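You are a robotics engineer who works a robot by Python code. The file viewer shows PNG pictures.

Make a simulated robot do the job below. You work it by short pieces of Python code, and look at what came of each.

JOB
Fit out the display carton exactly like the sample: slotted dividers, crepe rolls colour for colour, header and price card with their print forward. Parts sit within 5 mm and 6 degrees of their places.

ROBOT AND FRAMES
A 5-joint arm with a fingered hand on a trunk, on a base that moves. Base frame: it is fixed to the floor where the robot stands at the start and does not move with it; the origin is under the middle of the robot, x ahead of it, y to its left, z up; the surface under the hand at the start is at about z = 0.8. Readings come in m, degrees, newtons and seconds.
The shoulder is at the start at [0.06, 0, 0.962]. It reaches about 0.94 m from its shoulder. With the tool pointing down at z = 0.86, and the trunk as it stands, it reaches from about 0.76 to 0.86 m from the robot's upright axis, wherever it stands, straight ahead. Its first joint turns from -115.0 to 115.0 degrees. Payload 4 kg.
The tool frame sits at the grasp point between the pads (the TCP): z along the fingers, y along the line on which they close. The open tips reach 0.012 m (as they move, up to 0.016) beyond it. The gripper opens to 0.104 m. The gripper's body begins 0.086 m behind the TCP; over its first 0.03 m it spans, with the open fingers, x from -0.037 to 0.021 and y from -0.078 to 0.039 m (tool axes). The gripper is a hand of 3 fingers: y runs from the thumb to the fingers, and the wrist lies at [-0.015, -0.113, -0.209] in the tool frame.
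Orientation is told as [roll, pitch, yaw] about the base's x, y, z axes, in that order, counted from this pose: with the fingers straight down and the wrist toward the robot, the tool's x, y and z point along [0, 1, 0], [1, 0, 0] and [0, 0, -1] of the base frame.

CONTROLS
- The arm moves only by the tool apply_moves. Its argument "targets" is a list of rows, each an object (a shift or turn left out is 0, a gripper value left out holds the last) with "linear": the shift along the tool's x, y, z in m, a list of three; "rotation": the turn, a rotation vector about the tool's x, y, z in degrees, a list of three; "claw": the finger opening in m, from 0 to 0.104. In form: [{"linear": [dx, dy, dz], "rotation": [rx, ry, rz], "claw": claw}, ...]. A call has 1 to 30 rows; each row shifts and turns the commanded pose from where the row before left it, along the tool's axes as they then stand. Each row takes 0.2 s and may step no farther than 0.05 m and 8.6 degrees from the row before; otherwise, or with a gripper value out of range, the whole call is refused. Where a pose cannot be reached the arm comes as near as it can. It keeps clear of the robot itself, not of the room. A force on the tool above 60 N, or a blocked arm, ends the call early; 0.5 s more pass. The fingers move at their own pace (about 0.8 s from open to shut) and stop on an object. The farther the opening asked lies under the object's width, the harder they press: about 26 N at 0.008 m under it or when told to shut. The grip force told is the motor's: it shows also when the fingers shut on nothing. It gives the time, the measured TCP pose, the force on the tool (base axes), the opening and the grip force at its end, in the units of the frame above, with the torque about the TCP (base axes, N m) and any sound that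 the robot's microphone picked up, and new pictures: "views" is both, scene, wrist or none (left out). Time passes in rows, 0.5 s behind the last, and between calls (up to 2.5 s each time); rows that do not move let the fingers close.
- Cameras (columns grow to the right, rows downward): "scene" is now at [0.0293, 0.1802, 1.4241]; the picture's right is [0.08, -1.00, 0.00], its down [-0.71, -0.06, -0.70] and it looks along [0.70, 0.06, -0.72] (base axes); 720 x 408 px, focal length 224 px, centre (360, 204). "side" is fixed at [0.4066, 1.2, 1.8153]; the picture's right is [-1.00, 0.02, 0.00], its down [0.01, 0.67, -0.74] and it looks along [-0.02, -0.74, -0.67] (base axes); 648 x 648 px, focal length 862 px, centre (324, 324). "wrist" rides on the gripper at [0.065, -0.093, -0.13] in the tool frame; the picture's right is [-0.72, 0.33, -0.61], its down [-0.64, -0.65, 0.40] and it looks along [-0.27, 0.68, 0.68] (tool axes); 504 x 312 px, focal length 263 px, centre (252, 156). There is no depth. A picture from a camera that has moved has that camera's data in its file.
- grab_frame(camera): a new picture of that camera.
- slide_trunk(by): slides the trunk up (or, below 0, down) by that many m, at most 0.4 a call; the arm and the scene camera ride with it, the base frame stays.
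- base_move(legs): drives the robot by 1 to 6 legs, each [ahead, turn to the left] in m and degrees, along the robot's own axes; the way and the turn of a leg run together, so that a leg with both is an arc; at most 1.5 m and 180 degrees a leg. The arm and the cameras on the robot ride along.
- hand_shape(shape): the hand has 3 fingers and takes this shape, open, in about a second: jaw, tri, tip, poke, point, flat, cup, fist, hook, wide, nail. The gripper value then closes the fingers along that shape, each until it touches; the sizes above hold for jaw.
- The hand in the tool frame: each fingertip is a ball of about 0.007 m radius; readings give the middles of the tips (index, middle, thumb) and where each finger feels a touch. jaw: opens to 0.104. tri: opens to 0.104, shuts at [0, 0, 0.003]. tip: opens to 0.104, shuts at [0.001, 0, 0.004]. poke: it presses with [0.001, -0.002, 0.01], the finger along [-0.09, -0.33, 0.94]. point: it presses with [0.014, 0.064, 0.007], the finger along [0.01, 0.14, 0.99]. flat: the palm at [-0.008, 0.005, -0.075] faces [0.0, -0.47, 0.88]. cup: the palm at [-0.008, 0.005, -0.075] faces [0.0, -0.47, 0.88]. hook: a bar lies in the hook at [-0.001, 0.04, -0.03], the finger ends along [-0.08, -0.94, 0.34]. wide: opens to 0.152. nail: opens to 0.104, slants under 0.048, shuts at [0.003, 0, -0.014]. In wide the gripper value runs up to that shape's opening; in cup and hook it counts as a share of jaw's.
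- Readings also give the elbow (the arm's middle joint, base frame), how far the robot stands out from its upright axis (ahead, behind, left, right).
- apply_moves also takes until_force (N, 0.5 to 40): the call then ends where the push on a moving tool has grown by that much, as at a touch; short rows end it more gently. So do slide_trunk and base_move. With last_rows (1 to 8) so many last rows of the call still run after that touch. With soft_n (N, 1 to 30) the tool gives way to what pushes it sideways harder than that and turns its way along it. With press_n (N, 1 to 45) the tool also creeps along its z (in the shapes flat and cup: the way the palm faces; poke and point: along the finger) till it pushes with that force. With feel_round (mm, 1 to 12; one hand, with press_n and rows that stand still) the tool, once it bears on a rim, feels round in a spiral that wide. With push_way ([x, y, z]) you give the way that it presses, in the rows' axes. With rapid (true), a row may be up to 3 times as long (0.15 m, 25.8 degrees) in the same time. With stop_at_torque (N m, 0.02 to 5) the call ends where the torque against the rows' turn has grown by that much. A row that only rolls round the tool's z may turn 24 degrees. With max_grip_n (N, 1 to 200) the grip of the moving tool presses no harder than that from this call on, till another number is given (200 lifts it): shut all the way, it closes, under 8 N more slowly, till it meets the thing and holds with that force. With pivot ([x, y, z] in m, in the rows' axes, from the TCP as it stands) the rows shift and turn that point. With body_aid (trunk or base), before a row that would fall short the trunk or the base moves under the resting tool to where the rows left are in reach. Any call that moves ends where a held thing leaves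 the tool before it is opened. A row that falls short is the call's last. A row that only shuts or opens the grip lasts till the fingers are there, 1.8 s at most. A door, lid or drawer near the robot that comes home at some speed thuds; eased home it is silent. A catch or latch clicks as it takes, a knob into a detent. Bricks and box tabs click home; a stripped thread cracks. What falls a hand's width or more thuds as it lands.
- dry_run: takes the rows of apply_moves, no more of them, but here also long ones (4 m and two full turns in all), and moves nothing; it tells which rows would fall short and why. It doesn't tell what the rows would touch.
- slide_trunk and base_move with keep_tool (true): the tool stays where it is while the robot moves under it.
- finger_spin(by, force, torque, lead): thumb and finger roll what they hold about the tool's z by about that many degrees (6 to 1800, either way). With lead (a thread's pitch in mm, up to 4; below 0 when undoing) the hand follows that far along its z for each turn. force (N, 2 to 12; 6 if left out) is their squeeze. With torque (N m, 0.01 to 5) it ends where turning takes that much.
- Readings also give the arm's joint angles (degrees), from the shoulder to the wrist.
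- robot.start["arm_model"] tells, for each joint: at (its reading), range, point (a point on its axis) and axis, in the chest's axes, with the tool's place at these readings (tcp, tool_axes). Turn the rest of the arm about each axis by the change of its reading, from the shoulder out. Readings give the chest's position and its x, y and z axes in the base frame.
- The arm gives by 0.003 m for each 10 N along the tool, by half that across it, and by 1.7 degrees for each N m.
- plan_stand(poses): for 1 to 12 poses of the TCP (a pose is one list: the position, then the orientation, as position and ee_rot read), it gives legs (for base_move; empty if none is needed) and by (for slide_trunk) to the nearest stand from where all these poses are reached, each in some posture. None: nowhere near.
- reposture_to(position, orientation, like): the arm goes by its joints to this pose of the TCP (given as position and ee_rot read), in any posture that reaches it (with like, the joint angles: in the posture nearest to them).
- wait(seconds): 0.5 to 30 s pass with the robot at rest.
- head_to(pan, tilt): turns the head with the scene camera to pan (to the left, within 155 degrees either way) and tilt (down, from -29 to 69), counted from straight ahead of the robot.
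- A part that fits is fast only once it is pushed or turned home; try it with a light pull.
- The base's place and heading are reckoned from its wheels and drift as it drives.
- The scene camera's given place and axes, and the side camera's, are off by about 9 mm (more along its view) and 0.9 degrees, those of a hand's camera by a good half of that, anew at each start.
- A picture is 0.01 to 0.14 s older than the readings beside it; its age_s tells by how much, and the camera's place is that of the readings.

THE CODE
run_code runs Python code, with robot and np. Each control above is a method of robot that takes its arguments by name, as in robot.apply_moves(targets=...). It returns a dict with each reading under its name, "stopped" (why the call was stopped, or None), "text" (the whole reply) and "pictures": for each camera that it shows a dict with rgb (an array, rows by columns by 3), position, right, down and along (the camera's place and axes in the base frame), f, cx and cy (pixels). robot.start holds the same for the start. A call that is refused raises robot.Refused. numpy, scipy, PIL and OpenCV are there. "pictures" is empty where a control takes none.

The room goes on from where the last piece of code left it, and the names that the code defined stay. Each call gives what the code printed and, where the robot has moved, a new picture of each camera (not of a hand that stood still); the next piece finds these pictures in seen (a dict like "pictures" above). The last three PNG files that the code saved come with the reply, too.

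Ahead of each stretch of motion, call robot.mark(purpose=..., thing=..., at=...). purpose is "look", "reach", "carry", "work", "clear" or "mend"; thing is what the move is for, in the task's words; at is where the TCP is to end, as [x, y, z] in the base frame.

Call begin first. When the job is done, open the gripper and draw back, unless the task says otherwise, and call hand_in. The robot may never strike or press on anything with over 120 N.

Request:
begin()

```text
The code runs in /workdir/runs/start0.
t: 0.0
position: [0.5612, 0.3702, 1.0197]
ee_rot: [0.3, 0.0, 34.6]
ft_force: [1.1, -0.7, -0.1]
torque: [0.0, -0.02, -0.01]
grip_width: 0.1034
grip_force: 0.1
shape: jaw
fingertips: [[0.0055, 0.0582, 0.0022], [-0.0107, 0.0589, 0.0038], [0.0004, -0.059, 0.0023]]
joint angles: [-35.1, 20.7, 0.0, 81.3, 0.0, 40.9, 0.6]
elbow: [0.1856, 0.0875, 1.2648]
trunk travel left (down, up): [-0.475, 0.515]
robot x, y, heading: [-0.0041, 0.004, 0.2]
stands out: [0.635, 0.286, 0.42, 0.326]
chest position: [-0.0007, 0.0002, 0.962]
chest axes: [[1.0, 0.0, 0.0], [0.0, 1.0, -0.0002], [0.0, 0.0002, 1.0]]
head pan, tilt: [4.5, 45.8]
at 0 s; pictures: scene, wrist, side
```

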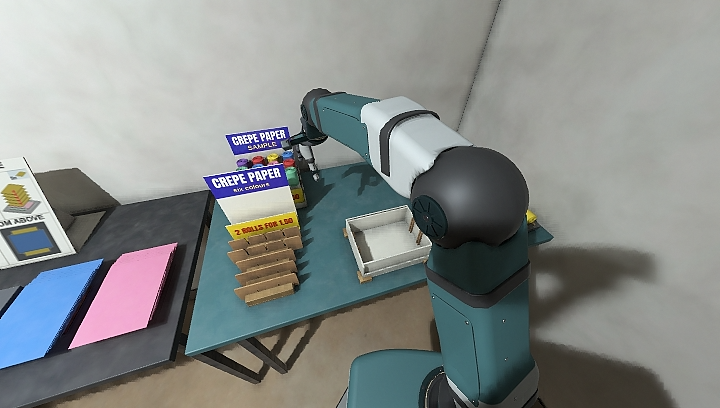

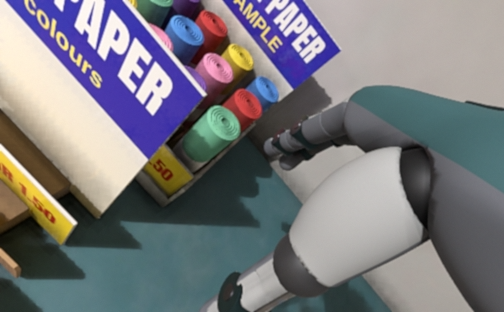

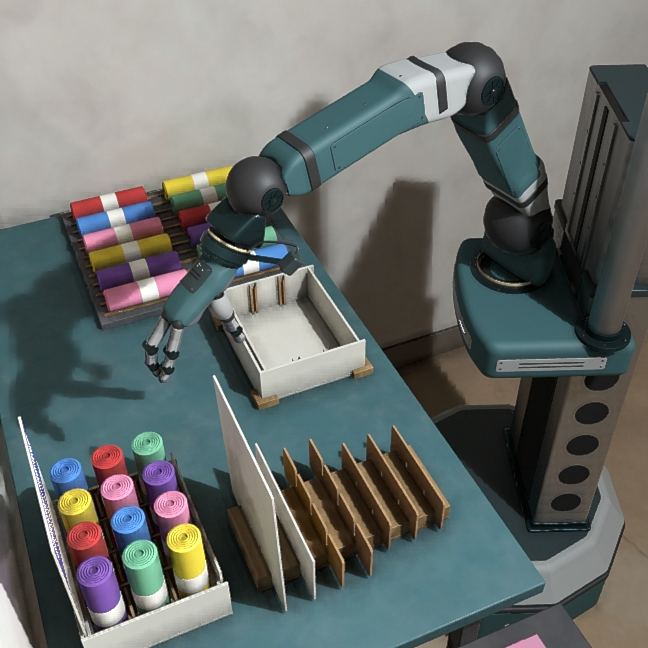

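```python
import json
from PIL import Image
print({k:(v if k not in('pictures',) else None) for k,v in robot.start.items() if k!='text'})
for c,p in robot.start['pictures'].items():
    print(c,{k:v for k,v in p.items() if k!='rgb'}, p['rgb'].shape)
def crop(p,box,s,name):
    im=Image.fromarray(p['rgb'] if isinstance(p,dict) else p).crop(box); im=im.resize((im.width*s,im.height*s),Image.BICUBIC); im.save(name)
P0=robot.start['pictures']
crop(P0['side'],(0,380,480,648),3,'a.png')
crop(P0['side'],(40,140,400,420),4,'b.png')
crop(P0['scene'],(180,110,480,330),5,'c.png')
```

```text
{'stopped': None, 't': 0.0, 'position': [0.5612, 0.3702, 1.0197], 'ee_rot': [0.3, 0.0, 34.6], 'ft_force': [1.1, -0.7, -0.1], 'torque': [0.0, -0.02, -0.01], 'grip_width': 0.1034, 'grip_force': 0.1, 'shape': 'jaw', 'fingertips': [[0.0055, 0.0582, 0.0022], [-0.0107, 0.0589, 0.0038], [0.0004, -0.059, 0.0023]], 'joint angles': [-35.1, 20.7, 0.0, 81.3, 0.0, 40.9, 0.6], 'elbow': [0.1856, 0.0875, 1.2648], 'trunk travel left (down, up)': [-0.475, 0.515], 'robot x, y, heading': [-0.0041, 0.004, 0.2], 'stands out': [0.635, 0.286, 0.42, 0.326], 'chest position': [-0.0007, 0.0002, 0.962], 'chest axes': [[1.0, 0.0, 0.0], [0.0, 1.0, -0.0002], [0.0, 0.0002, 1.0]], 'head pan, tilt': [4.5, 45.8], 'pictures': None, 'arm_model': {'at': [-35.08, 20.74, 0.0, 81.31, 0.0, 40.94, 0.57], 'range': [[-112.0, 112.0], [-18.0, 155.0], [0.0, 0.0], [2.0, 147.0], [0.0, 0.0], [-115.0, 115.0], [-172.0, 172.0]], 'point': [[0.06, -0.0001, -0.0999], [0.06, -0.0002, 0.0001], [0.0895, 0.0205, 0.0953], [0.1869, 0.089, 0.3042], [0.2841, 0.1572, 0.3171], [0.4771, 0.2928, 0.2667], [0.5116, 0.317, 0.2108]], 'axis': [[0.0, 0.0002, -1.0], [-0.5747, 0.8184, 0.0001], [0.0, 0.0, 0.0], [-0.5747, 0.8184, 0.0001], [0.0, 0.0, 0.0], [-0.5747, 0.8184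, 0.0001], [0.4926, 0.346, -0.7985]], 'slides': [False, False, False, False, False, False, False], 'tcp': [0.5612, 0.3707, 0.0576], 'tool_axes': [[-0.5682, 0.8229, 0.0061], [0.8229, 0.5682, 0.0002], [-0.0033, 0.0051, -1.0]]}}
scene {'position': array([0.0293, 0.1802, 1.4241]), 'right': array([ 7.930e-02, -9.968e-01,  2.000e-04]), 'down': array([-0.7144, -0.057 , -0.6975]), 'along': array([ 0.6953,  0.0552, -0.7166]), 'f': 224.2, 'cx': 360.0, 'cy': 204.0, 'age_s': 0.085} (408, 720, 3)
wrist {'position': array([0.4487, 0.3731, 1.1493]), 'right': array([ 0.68  , -0.4085,  0.6089]), 'down': array([-0.1746, -0.8967, -0.4067]), 'along': array([ 0.7122,  0.1703, -0.6811]), 'f': 262.7, 'cx': 252.0, 'cy': 156.0, 'age_s': 0.071} (312, 504, 3)
side {'position': array([0.4066, 1.2   , 1.8153]), 'right': array([-0.9998,  0.0216,  0.    ]), 'down': array([ 0.0145,  0.6712, -0.7412]), 'along': array([-0.016 , -0.741 , -0.6713]), 'f': 861.6, 'cx': 324.0, 'cy': 324.0, 'age_s': 0.099} (648, 648, 3)
at 0 s; pictures: a.png, b.png, c.png
```

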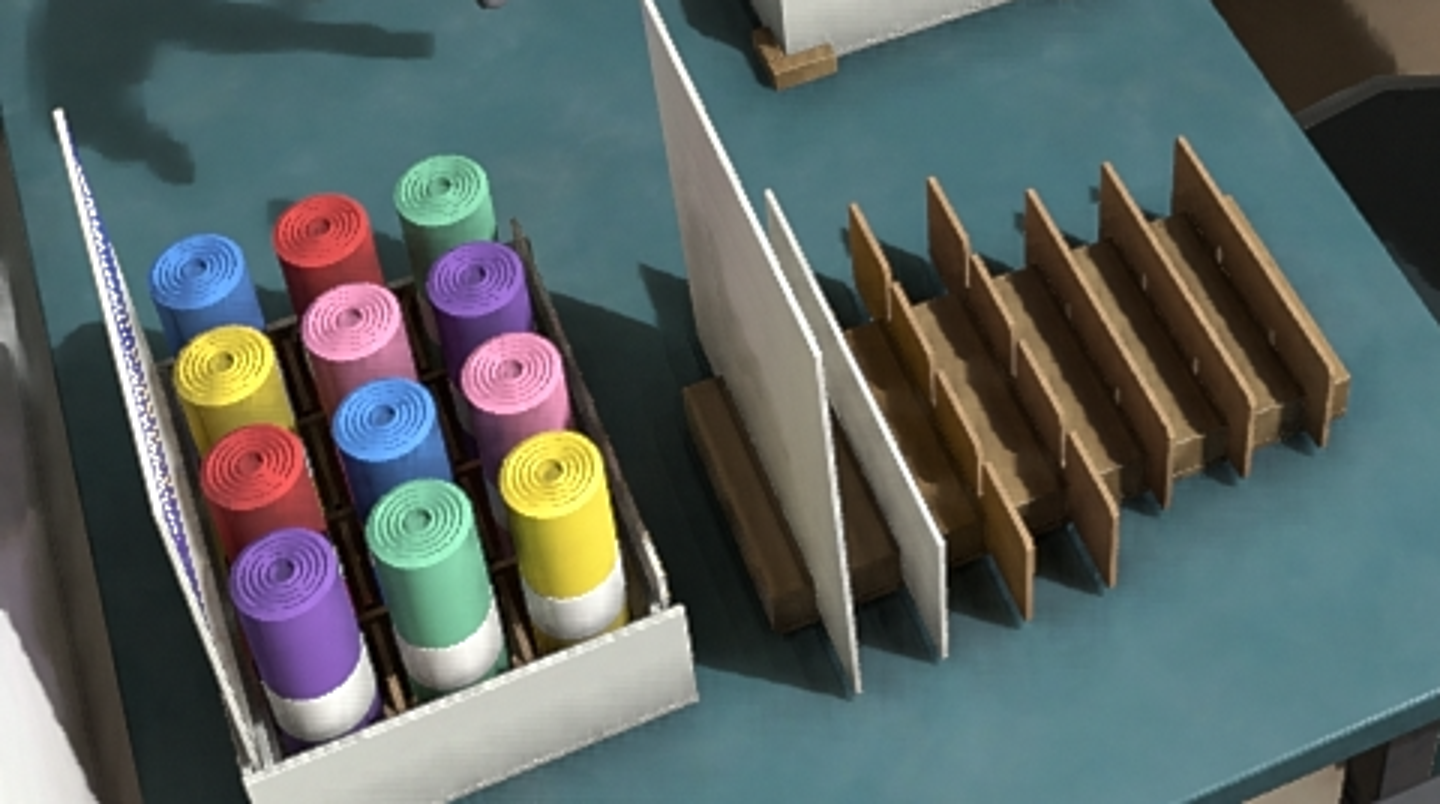

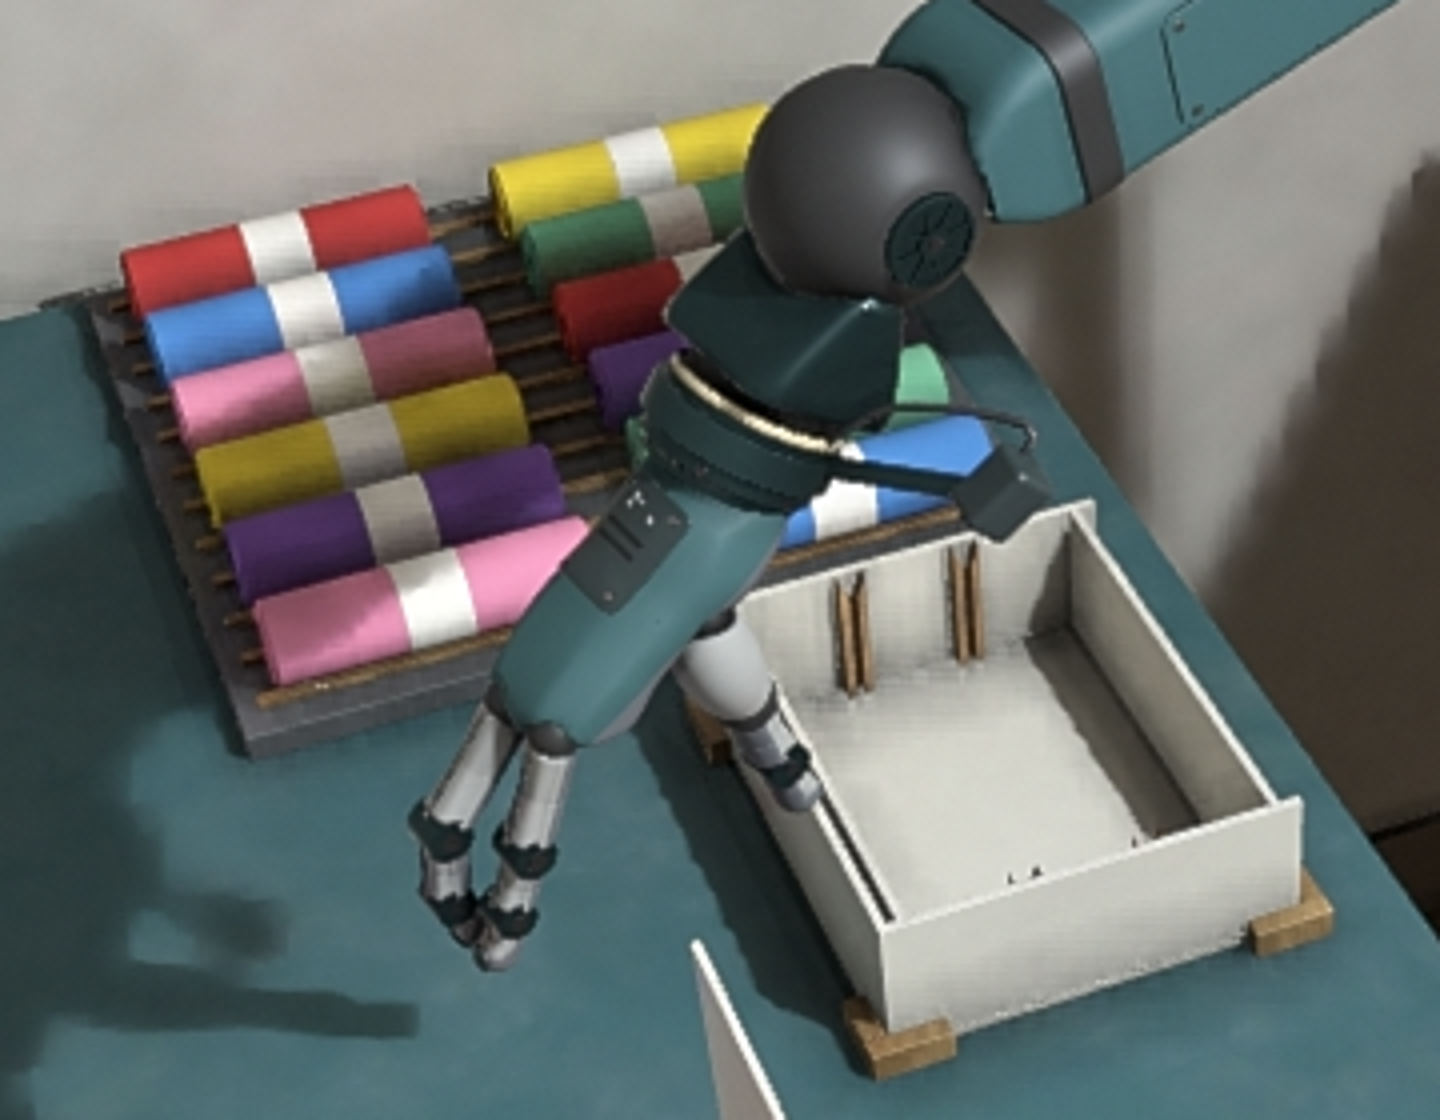

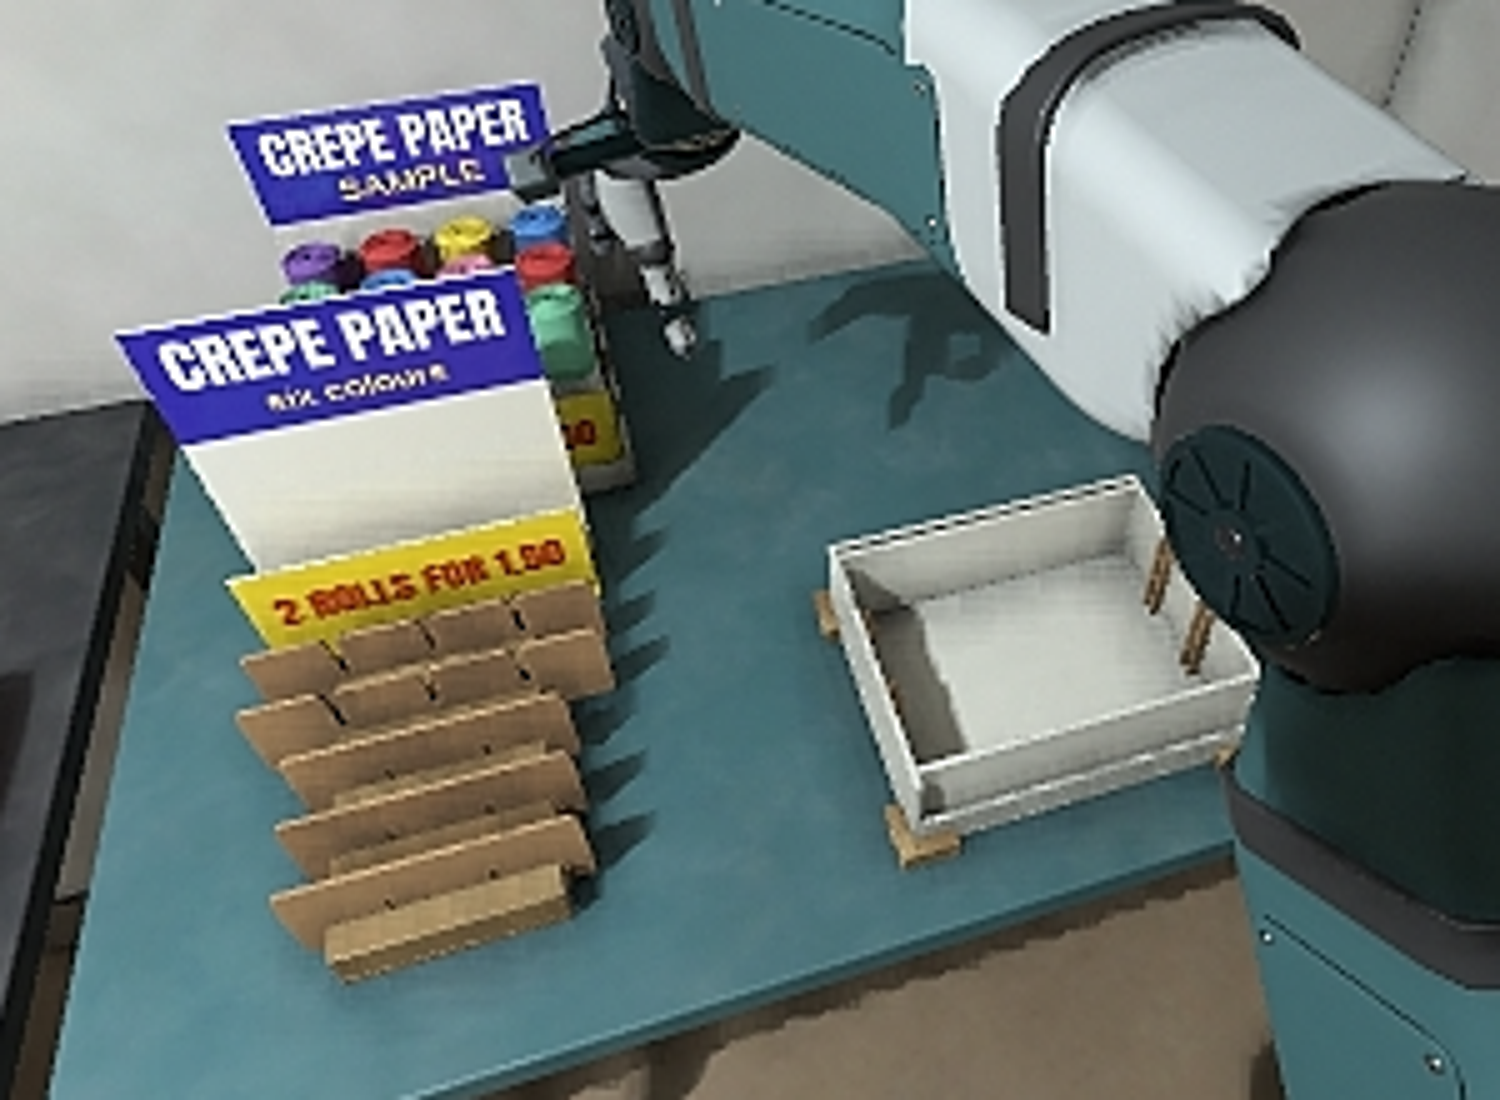

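```python
import time, cv2
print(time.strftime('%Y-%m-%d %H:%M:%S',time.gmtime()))
def grab(c,n=4):
    ps=[robot.grab_frame(camera=c)['pictures'][c] for i in range(n)]
    p=dict(ps[-1]); p['rgb']=np.clip(np.mean([q['rgb'].astype(float) for q in ps],0)+.5,0,255).astype(np.uint8)
    return p
S0=grab('side',6); C0=grab('scene',6); W0=grab('wrist',6)
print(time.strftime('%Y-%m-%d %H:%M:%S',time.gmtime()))
from PIL import ImageDraw
def zoom(p,box,s,name,pts=None,lines=None,grid=10,gamma=1.0):
    a=p['rgb'] if isinstance(p,dict) else p
    if gamma!=1: a=(255*(a/255.)**gamma).astype(np.uint8)
    im=Image.fromarray(a).crop(box); im=im.resize((im.width*s,im.height*s),Image.LANCZOS)
    d=ImageDraw.Draw(im)
    if grid:
        for x in range((box[0]//grid+1)*grid,box[2],grid):
            X=(x-box[0])*s; d.line([(X,0),(X,8)],fill=(255,255,0)); d.text((X+2,8),str(x),fill=(255,255,0))
        for y in range((box[1]//grid+1)*grid,box[3],grid):
            Y=(y-box[1])*s; d.line([(0,Y),(8,Y)],fill=(255,255,0)); d.text((10,Y-5),str(y),fill=(255,255,0))
    f=lambda q:((q[0]-box[0])*s,(q[1]-box[1])*s)
    for q in (pts if pts is not None else []):
        X,Y=f(q); d.ellipse([X-3,Y-3,X+3,Y+3],outline=(255,0,0))
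    for l in (lines or []):
        d.line([f(l[0]),f(l[1])],fill=l[2] if len(l)>2 else (255,0,0))
    im.save(name)
zoom(S0,(200,250,390,420),7,'a.png')
zoom(C0,(330,190,450,300),11,'b.png')
zoom(S0,(210,410,460,620),6,'c.png')
```

```text
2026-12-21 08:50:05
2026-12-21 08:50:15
at 0 s; pictures: a.png, b.png, c.png
```

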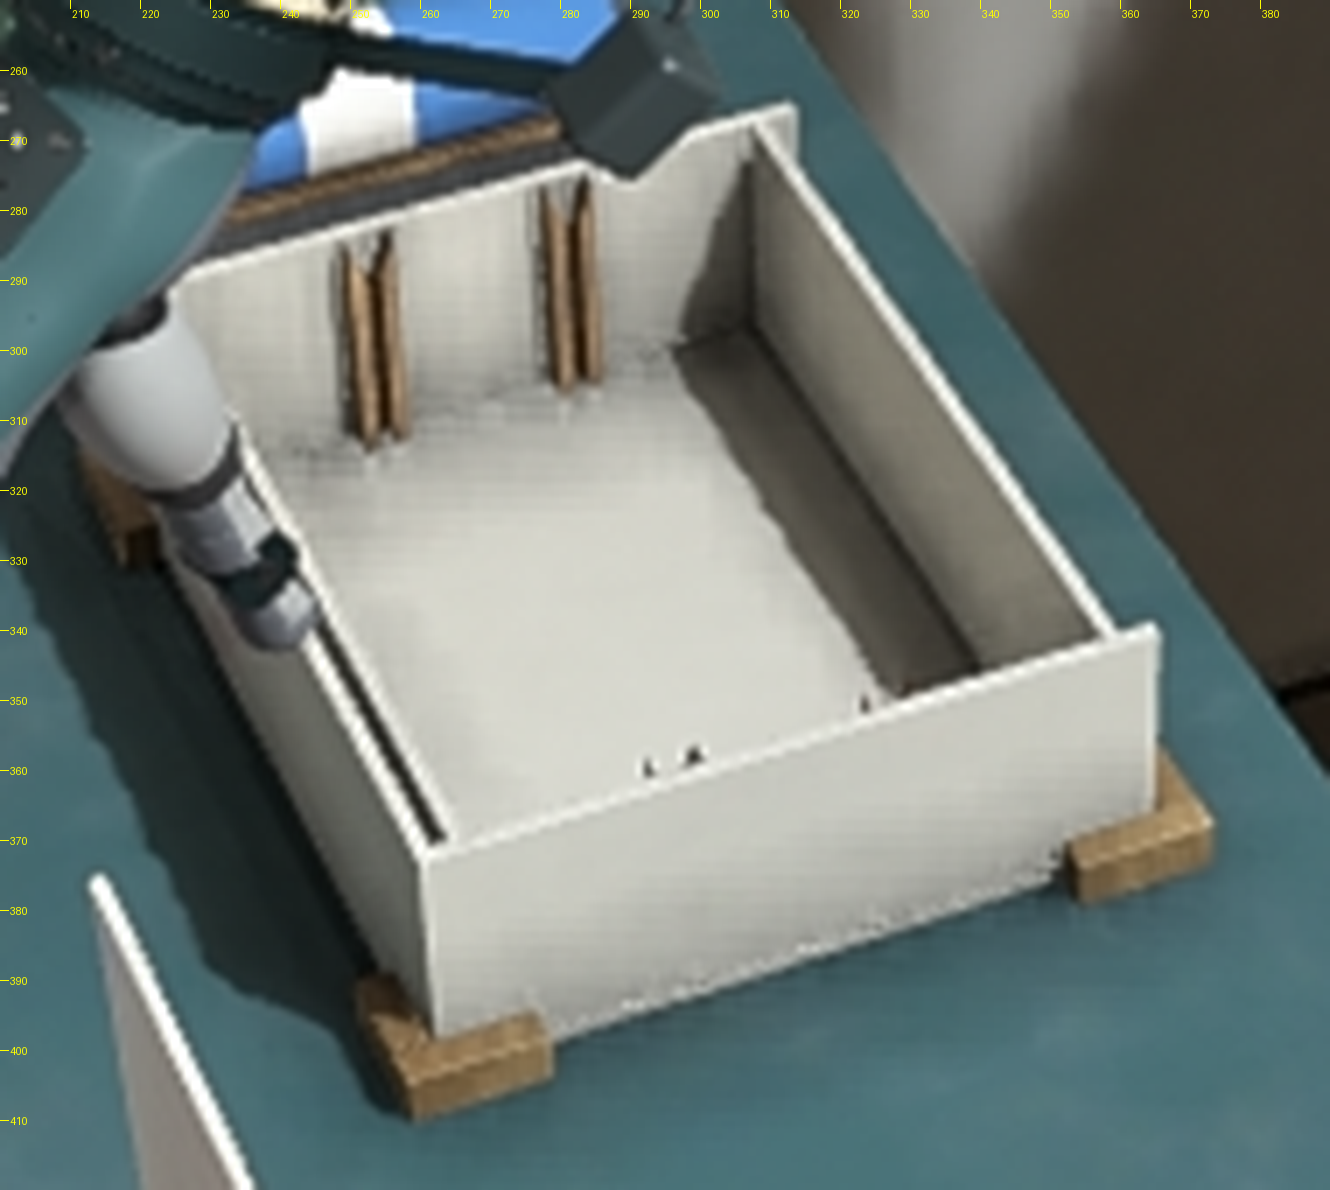

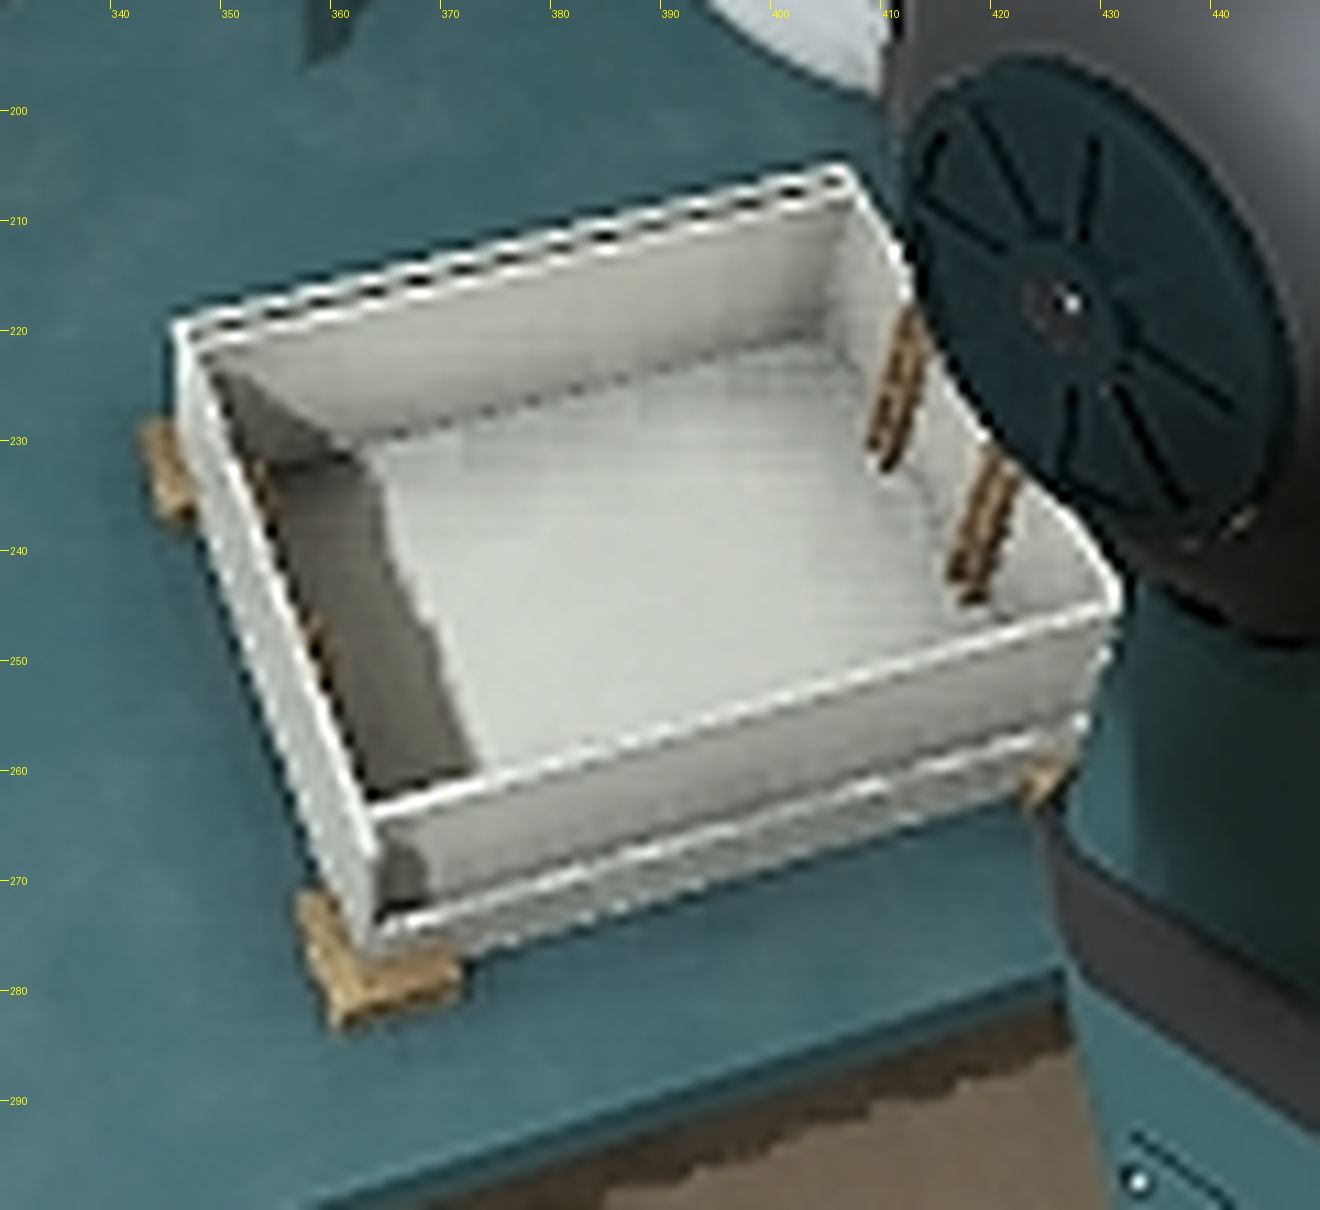

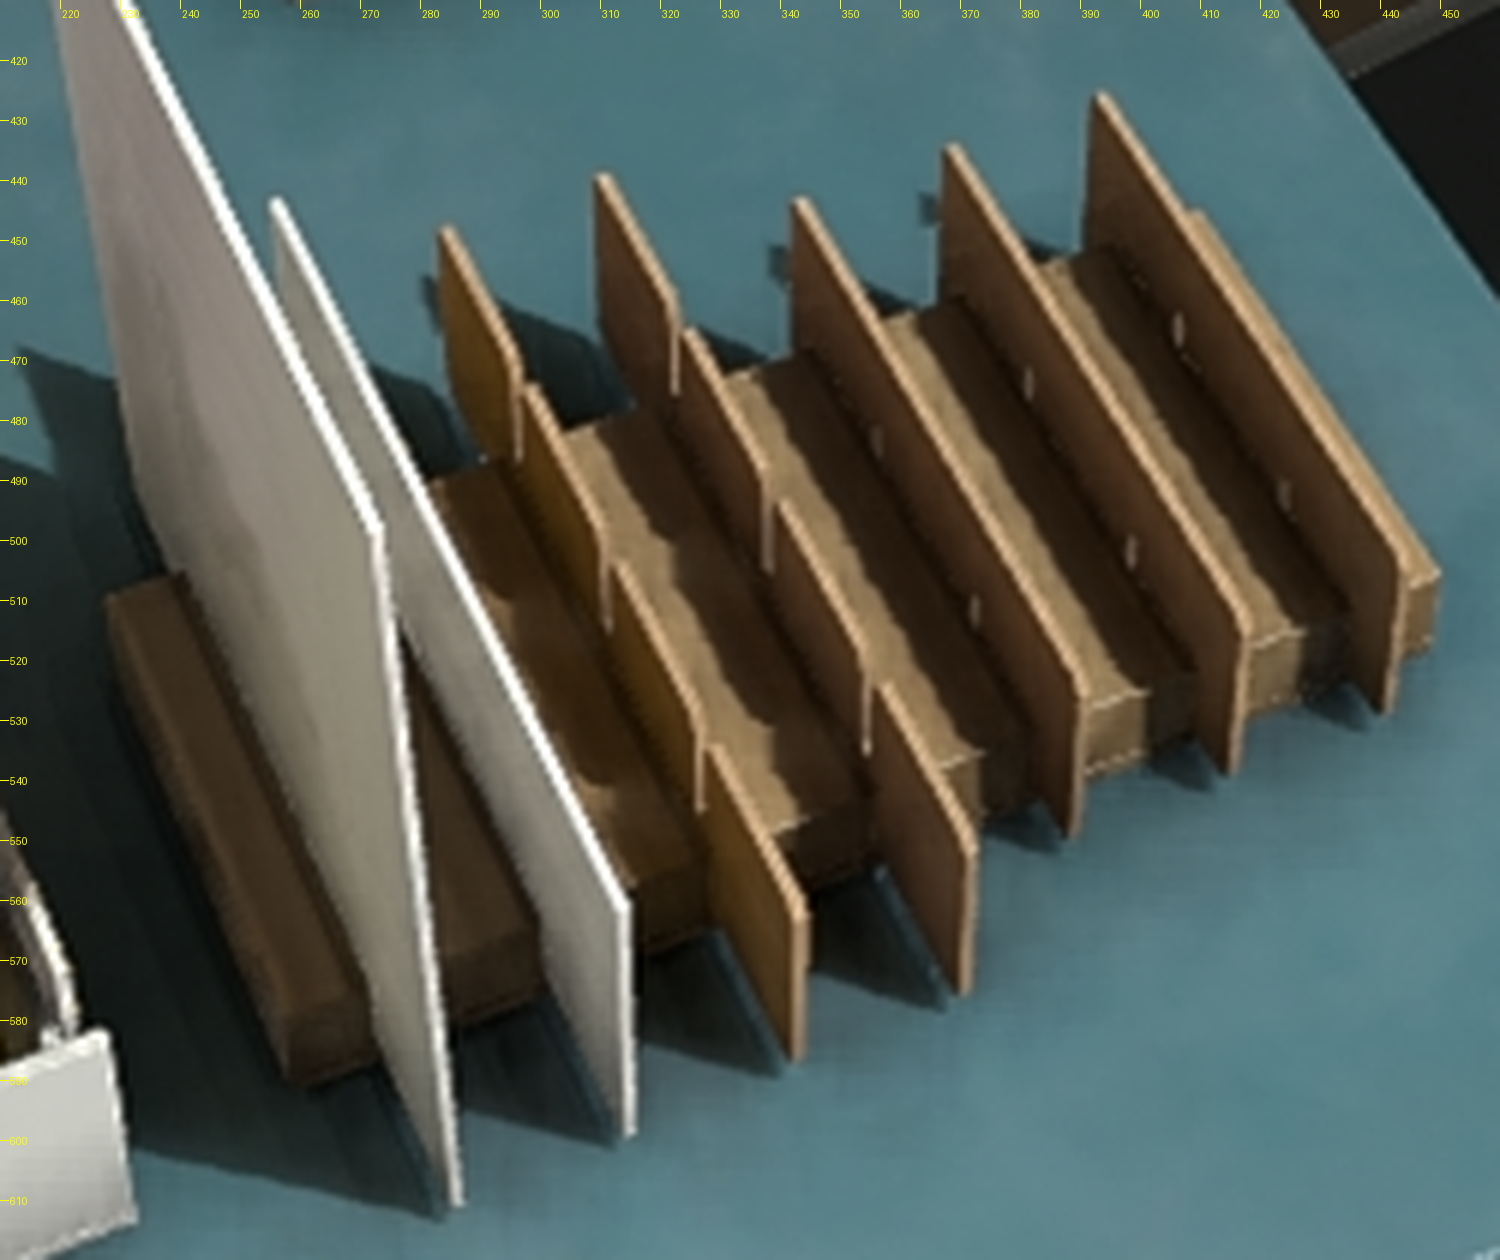

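```python
from scipy.spatial.transform import Rotation as Rot
from scipy.optimize import least_squares
np.set_printoptions(precision=4,suppress=True,linewidth=160)
def camR(p):
    M=np.c_[p['right'],p['down'],p['along']]; U,_,Vt=np.linalg.svd(M); return U@Vt
def ray(p,u,v):
    d=camR(p)@np.array([(u-p['cx'])/p['f'],(v-p['cy'])/p['f'],1]); return np.array(p['position']),d/np.linalg.norm(d)
def atz(p,u,v,z):
    o,d=ray(p,u,v); return o+d*(z-o[2])/d[2]
def proj(p,X):
    q=(np.asarray(X)-p['position'])@camR(p); return np.stack([p['cx']+p['f']*q[...,0]/q[...,2],p['cy']+p['f']*q[...,1]/q[...,2]],-1)
def tri(*obs):
    A=np.zeros((3,3));b=np.zeros(3);rs=[ray(*o) for o in obs]
    for o,d in rs:
        M=np.eye(3)-np.outer(d,d);A+=M;b+=M@o
    X=np.linalg.solve(A,b); return X,[round(float(np.linalg.norm(np.cross(X-o,d))),4) for o,d in rs]
print(tri((S0,260.6,371.7),(C0,345.9,219.1)))
print(tri((S0,365.4,340),(C0,363.8,267.5)))
print(tri((S0,313.6,264.9),(C0,432,244.5)))
zoom(C0,(195,160,315,315),9,'a.png')
zoom(S0,(50,155,310,340),6,'b.png')
zoom(W0,(0,0,504,312),3,'c.png',grid=20)
```

```text
(array([0.4869, 0.264 , 0.8743]), [0.0042, 0.0042])
(array([0.3224, 0.1956, 0.8734]), [0.0046, 0.0046])
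(array([0.4033, 0.0074, 0.8818]), [0.0065, 0.0065])
at 0 s; pictures: a.png, b.png, c.png
```

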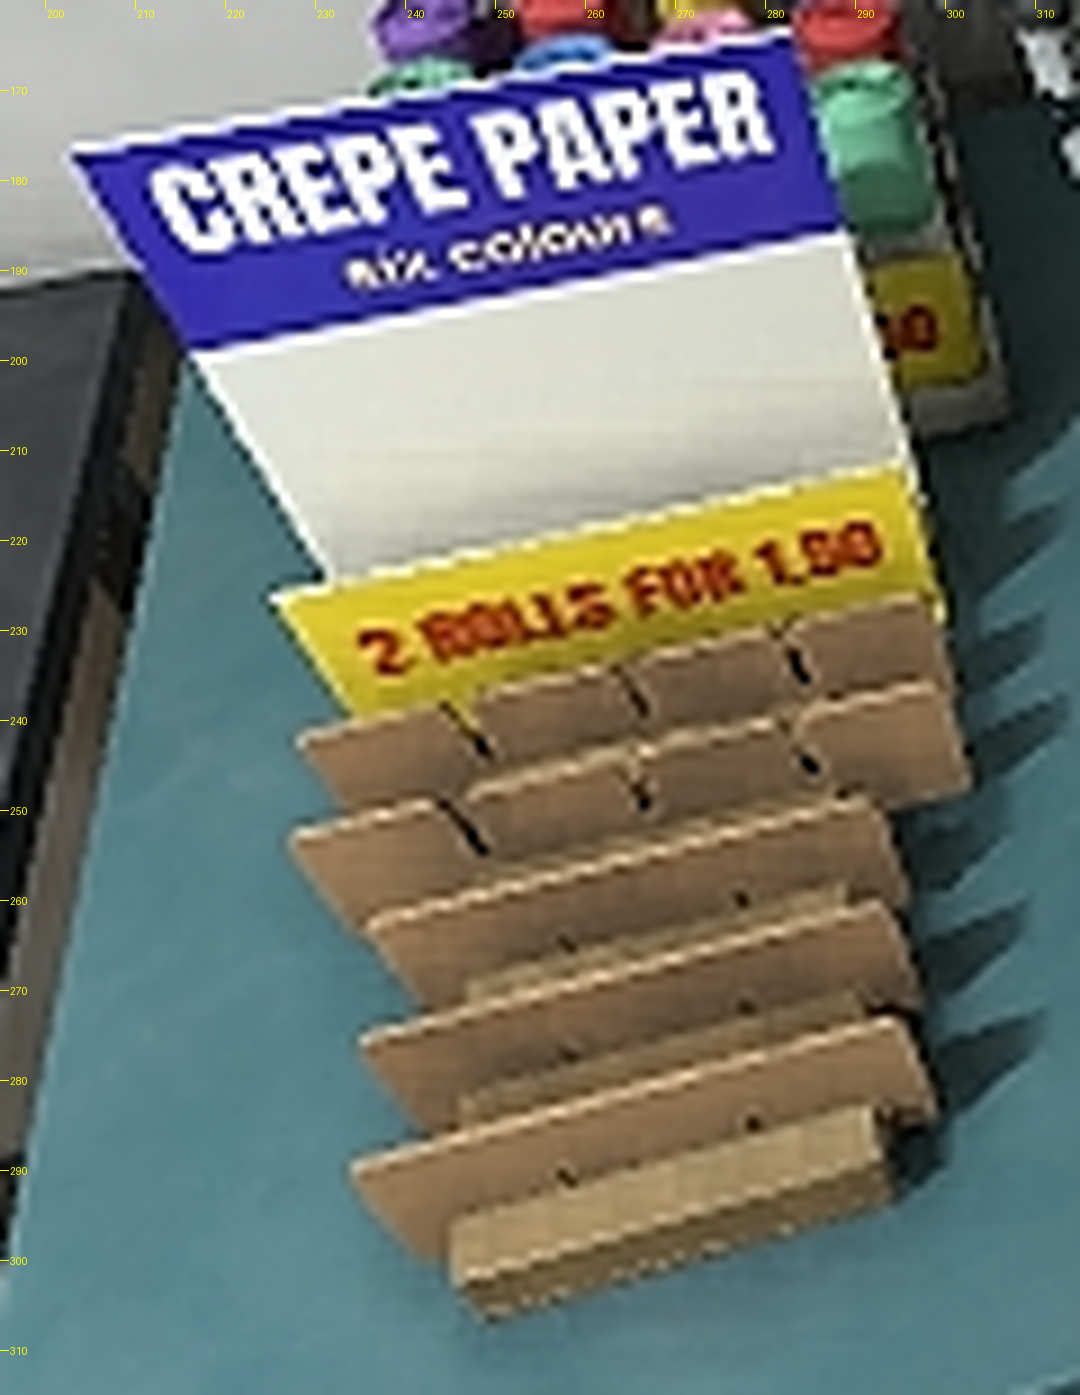

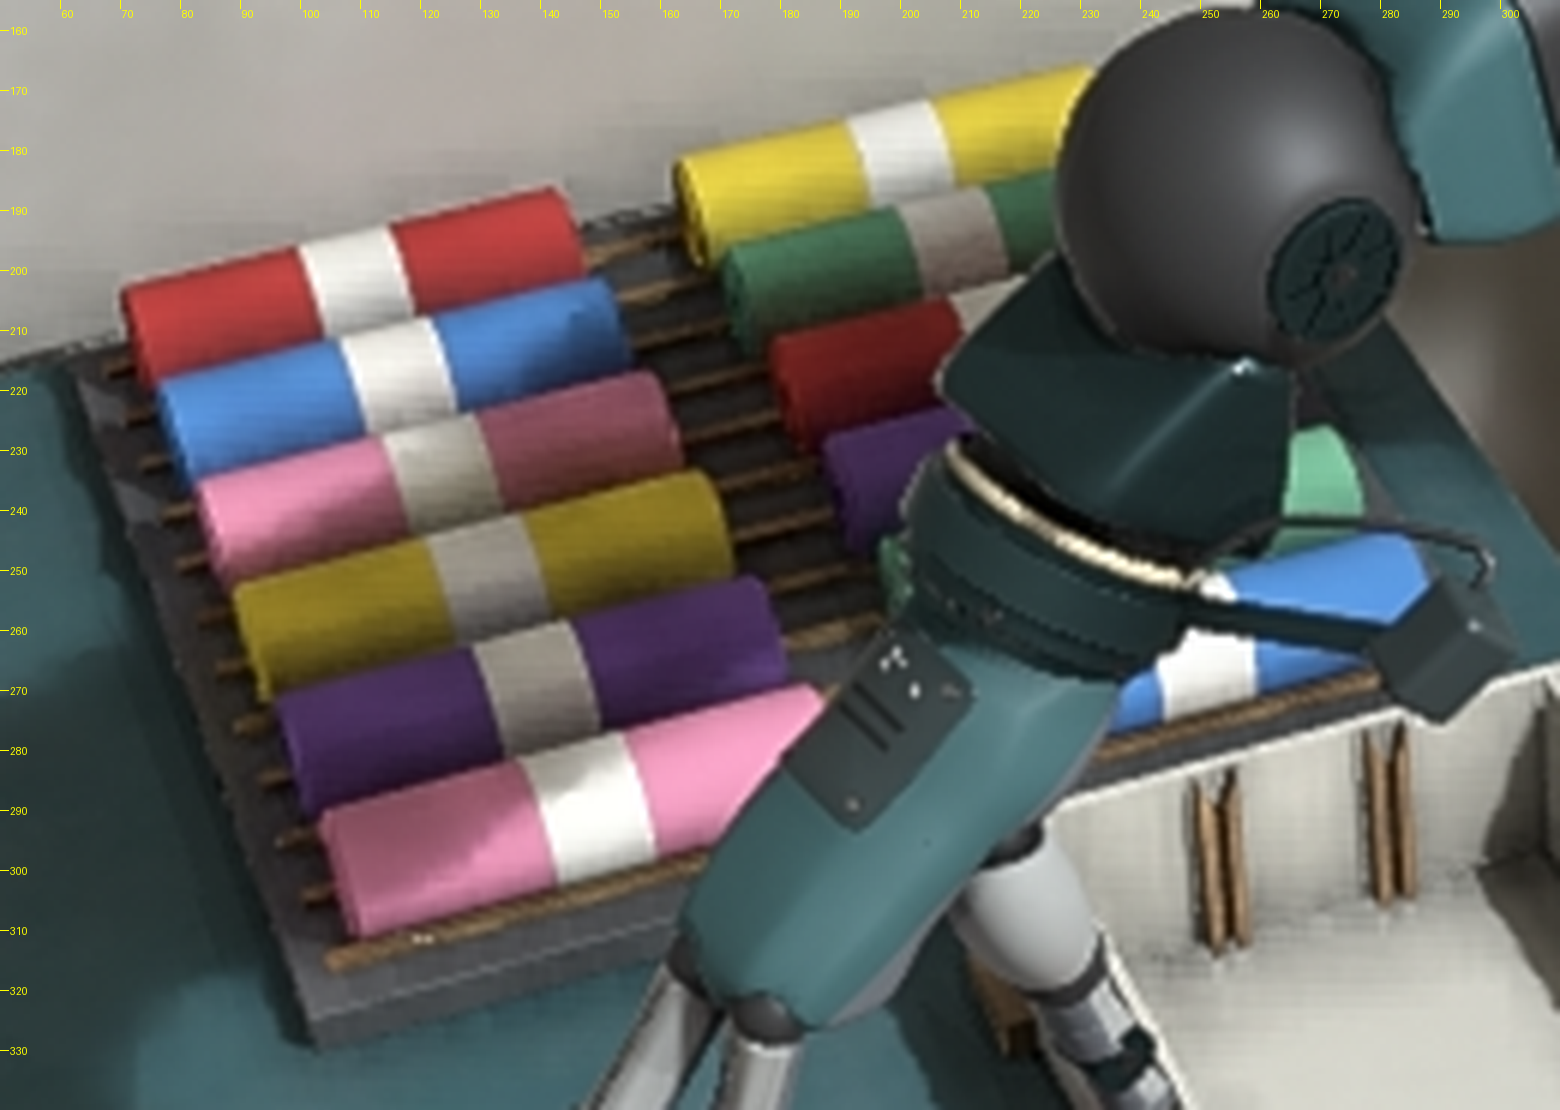

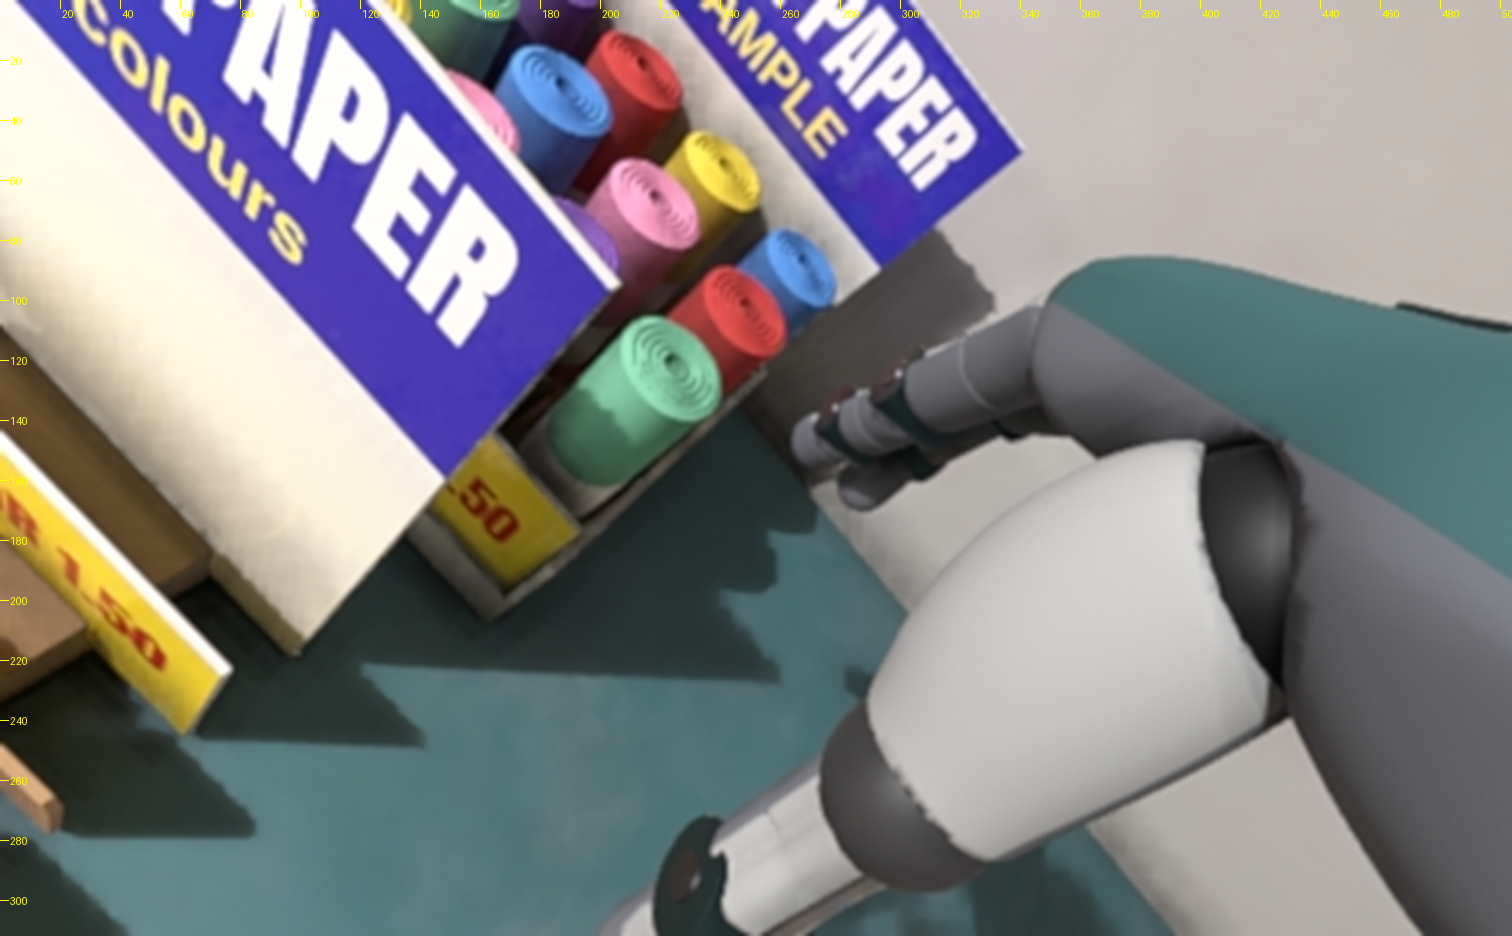

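```python
zoom(S0,(130,320,260,400),10,'a.png')
zoom(S0,(0,405,250,648),6,'b.png')
zoom(C0,(0,0,720,408),2,'c.png',grid=40,gamma=0.7)
R0=np.array(robot.start['arm_model']['tool_axes']).T
tips=np.array(robot.start['position'])+np.array(robot.start['fingertips'])@R0.T
print(tips); print(proj(S0,tips)); print(proj(C0,tips)); print(proj(W0,tips))
print(proj(S0,[0.1856,0.0875,1.2648]),proj(S0,np.array([0.4771, 0.2928, 0.2667+0.962])))
```

```text
[[0.606  0.4078 1.0175]
 [0.6157 0.3949 1.0158]
 [0.5124 0.337  1.0174]]
[[157.4175 372.0894]
 [151.3093 366.0933]
 [232.6403 334.0769]]
[[302.3546 159.0412]
 [307.2459 157.9086]
 [318.375  179.1914]]
[[267.8566 149.6889]
 [280.8172 162.8721]
 [206.71   308.4119]]
[465.6921  78.0282] [251.1223 183.9615]
at 0 s; pictures: a.png, b.png, c.png
```

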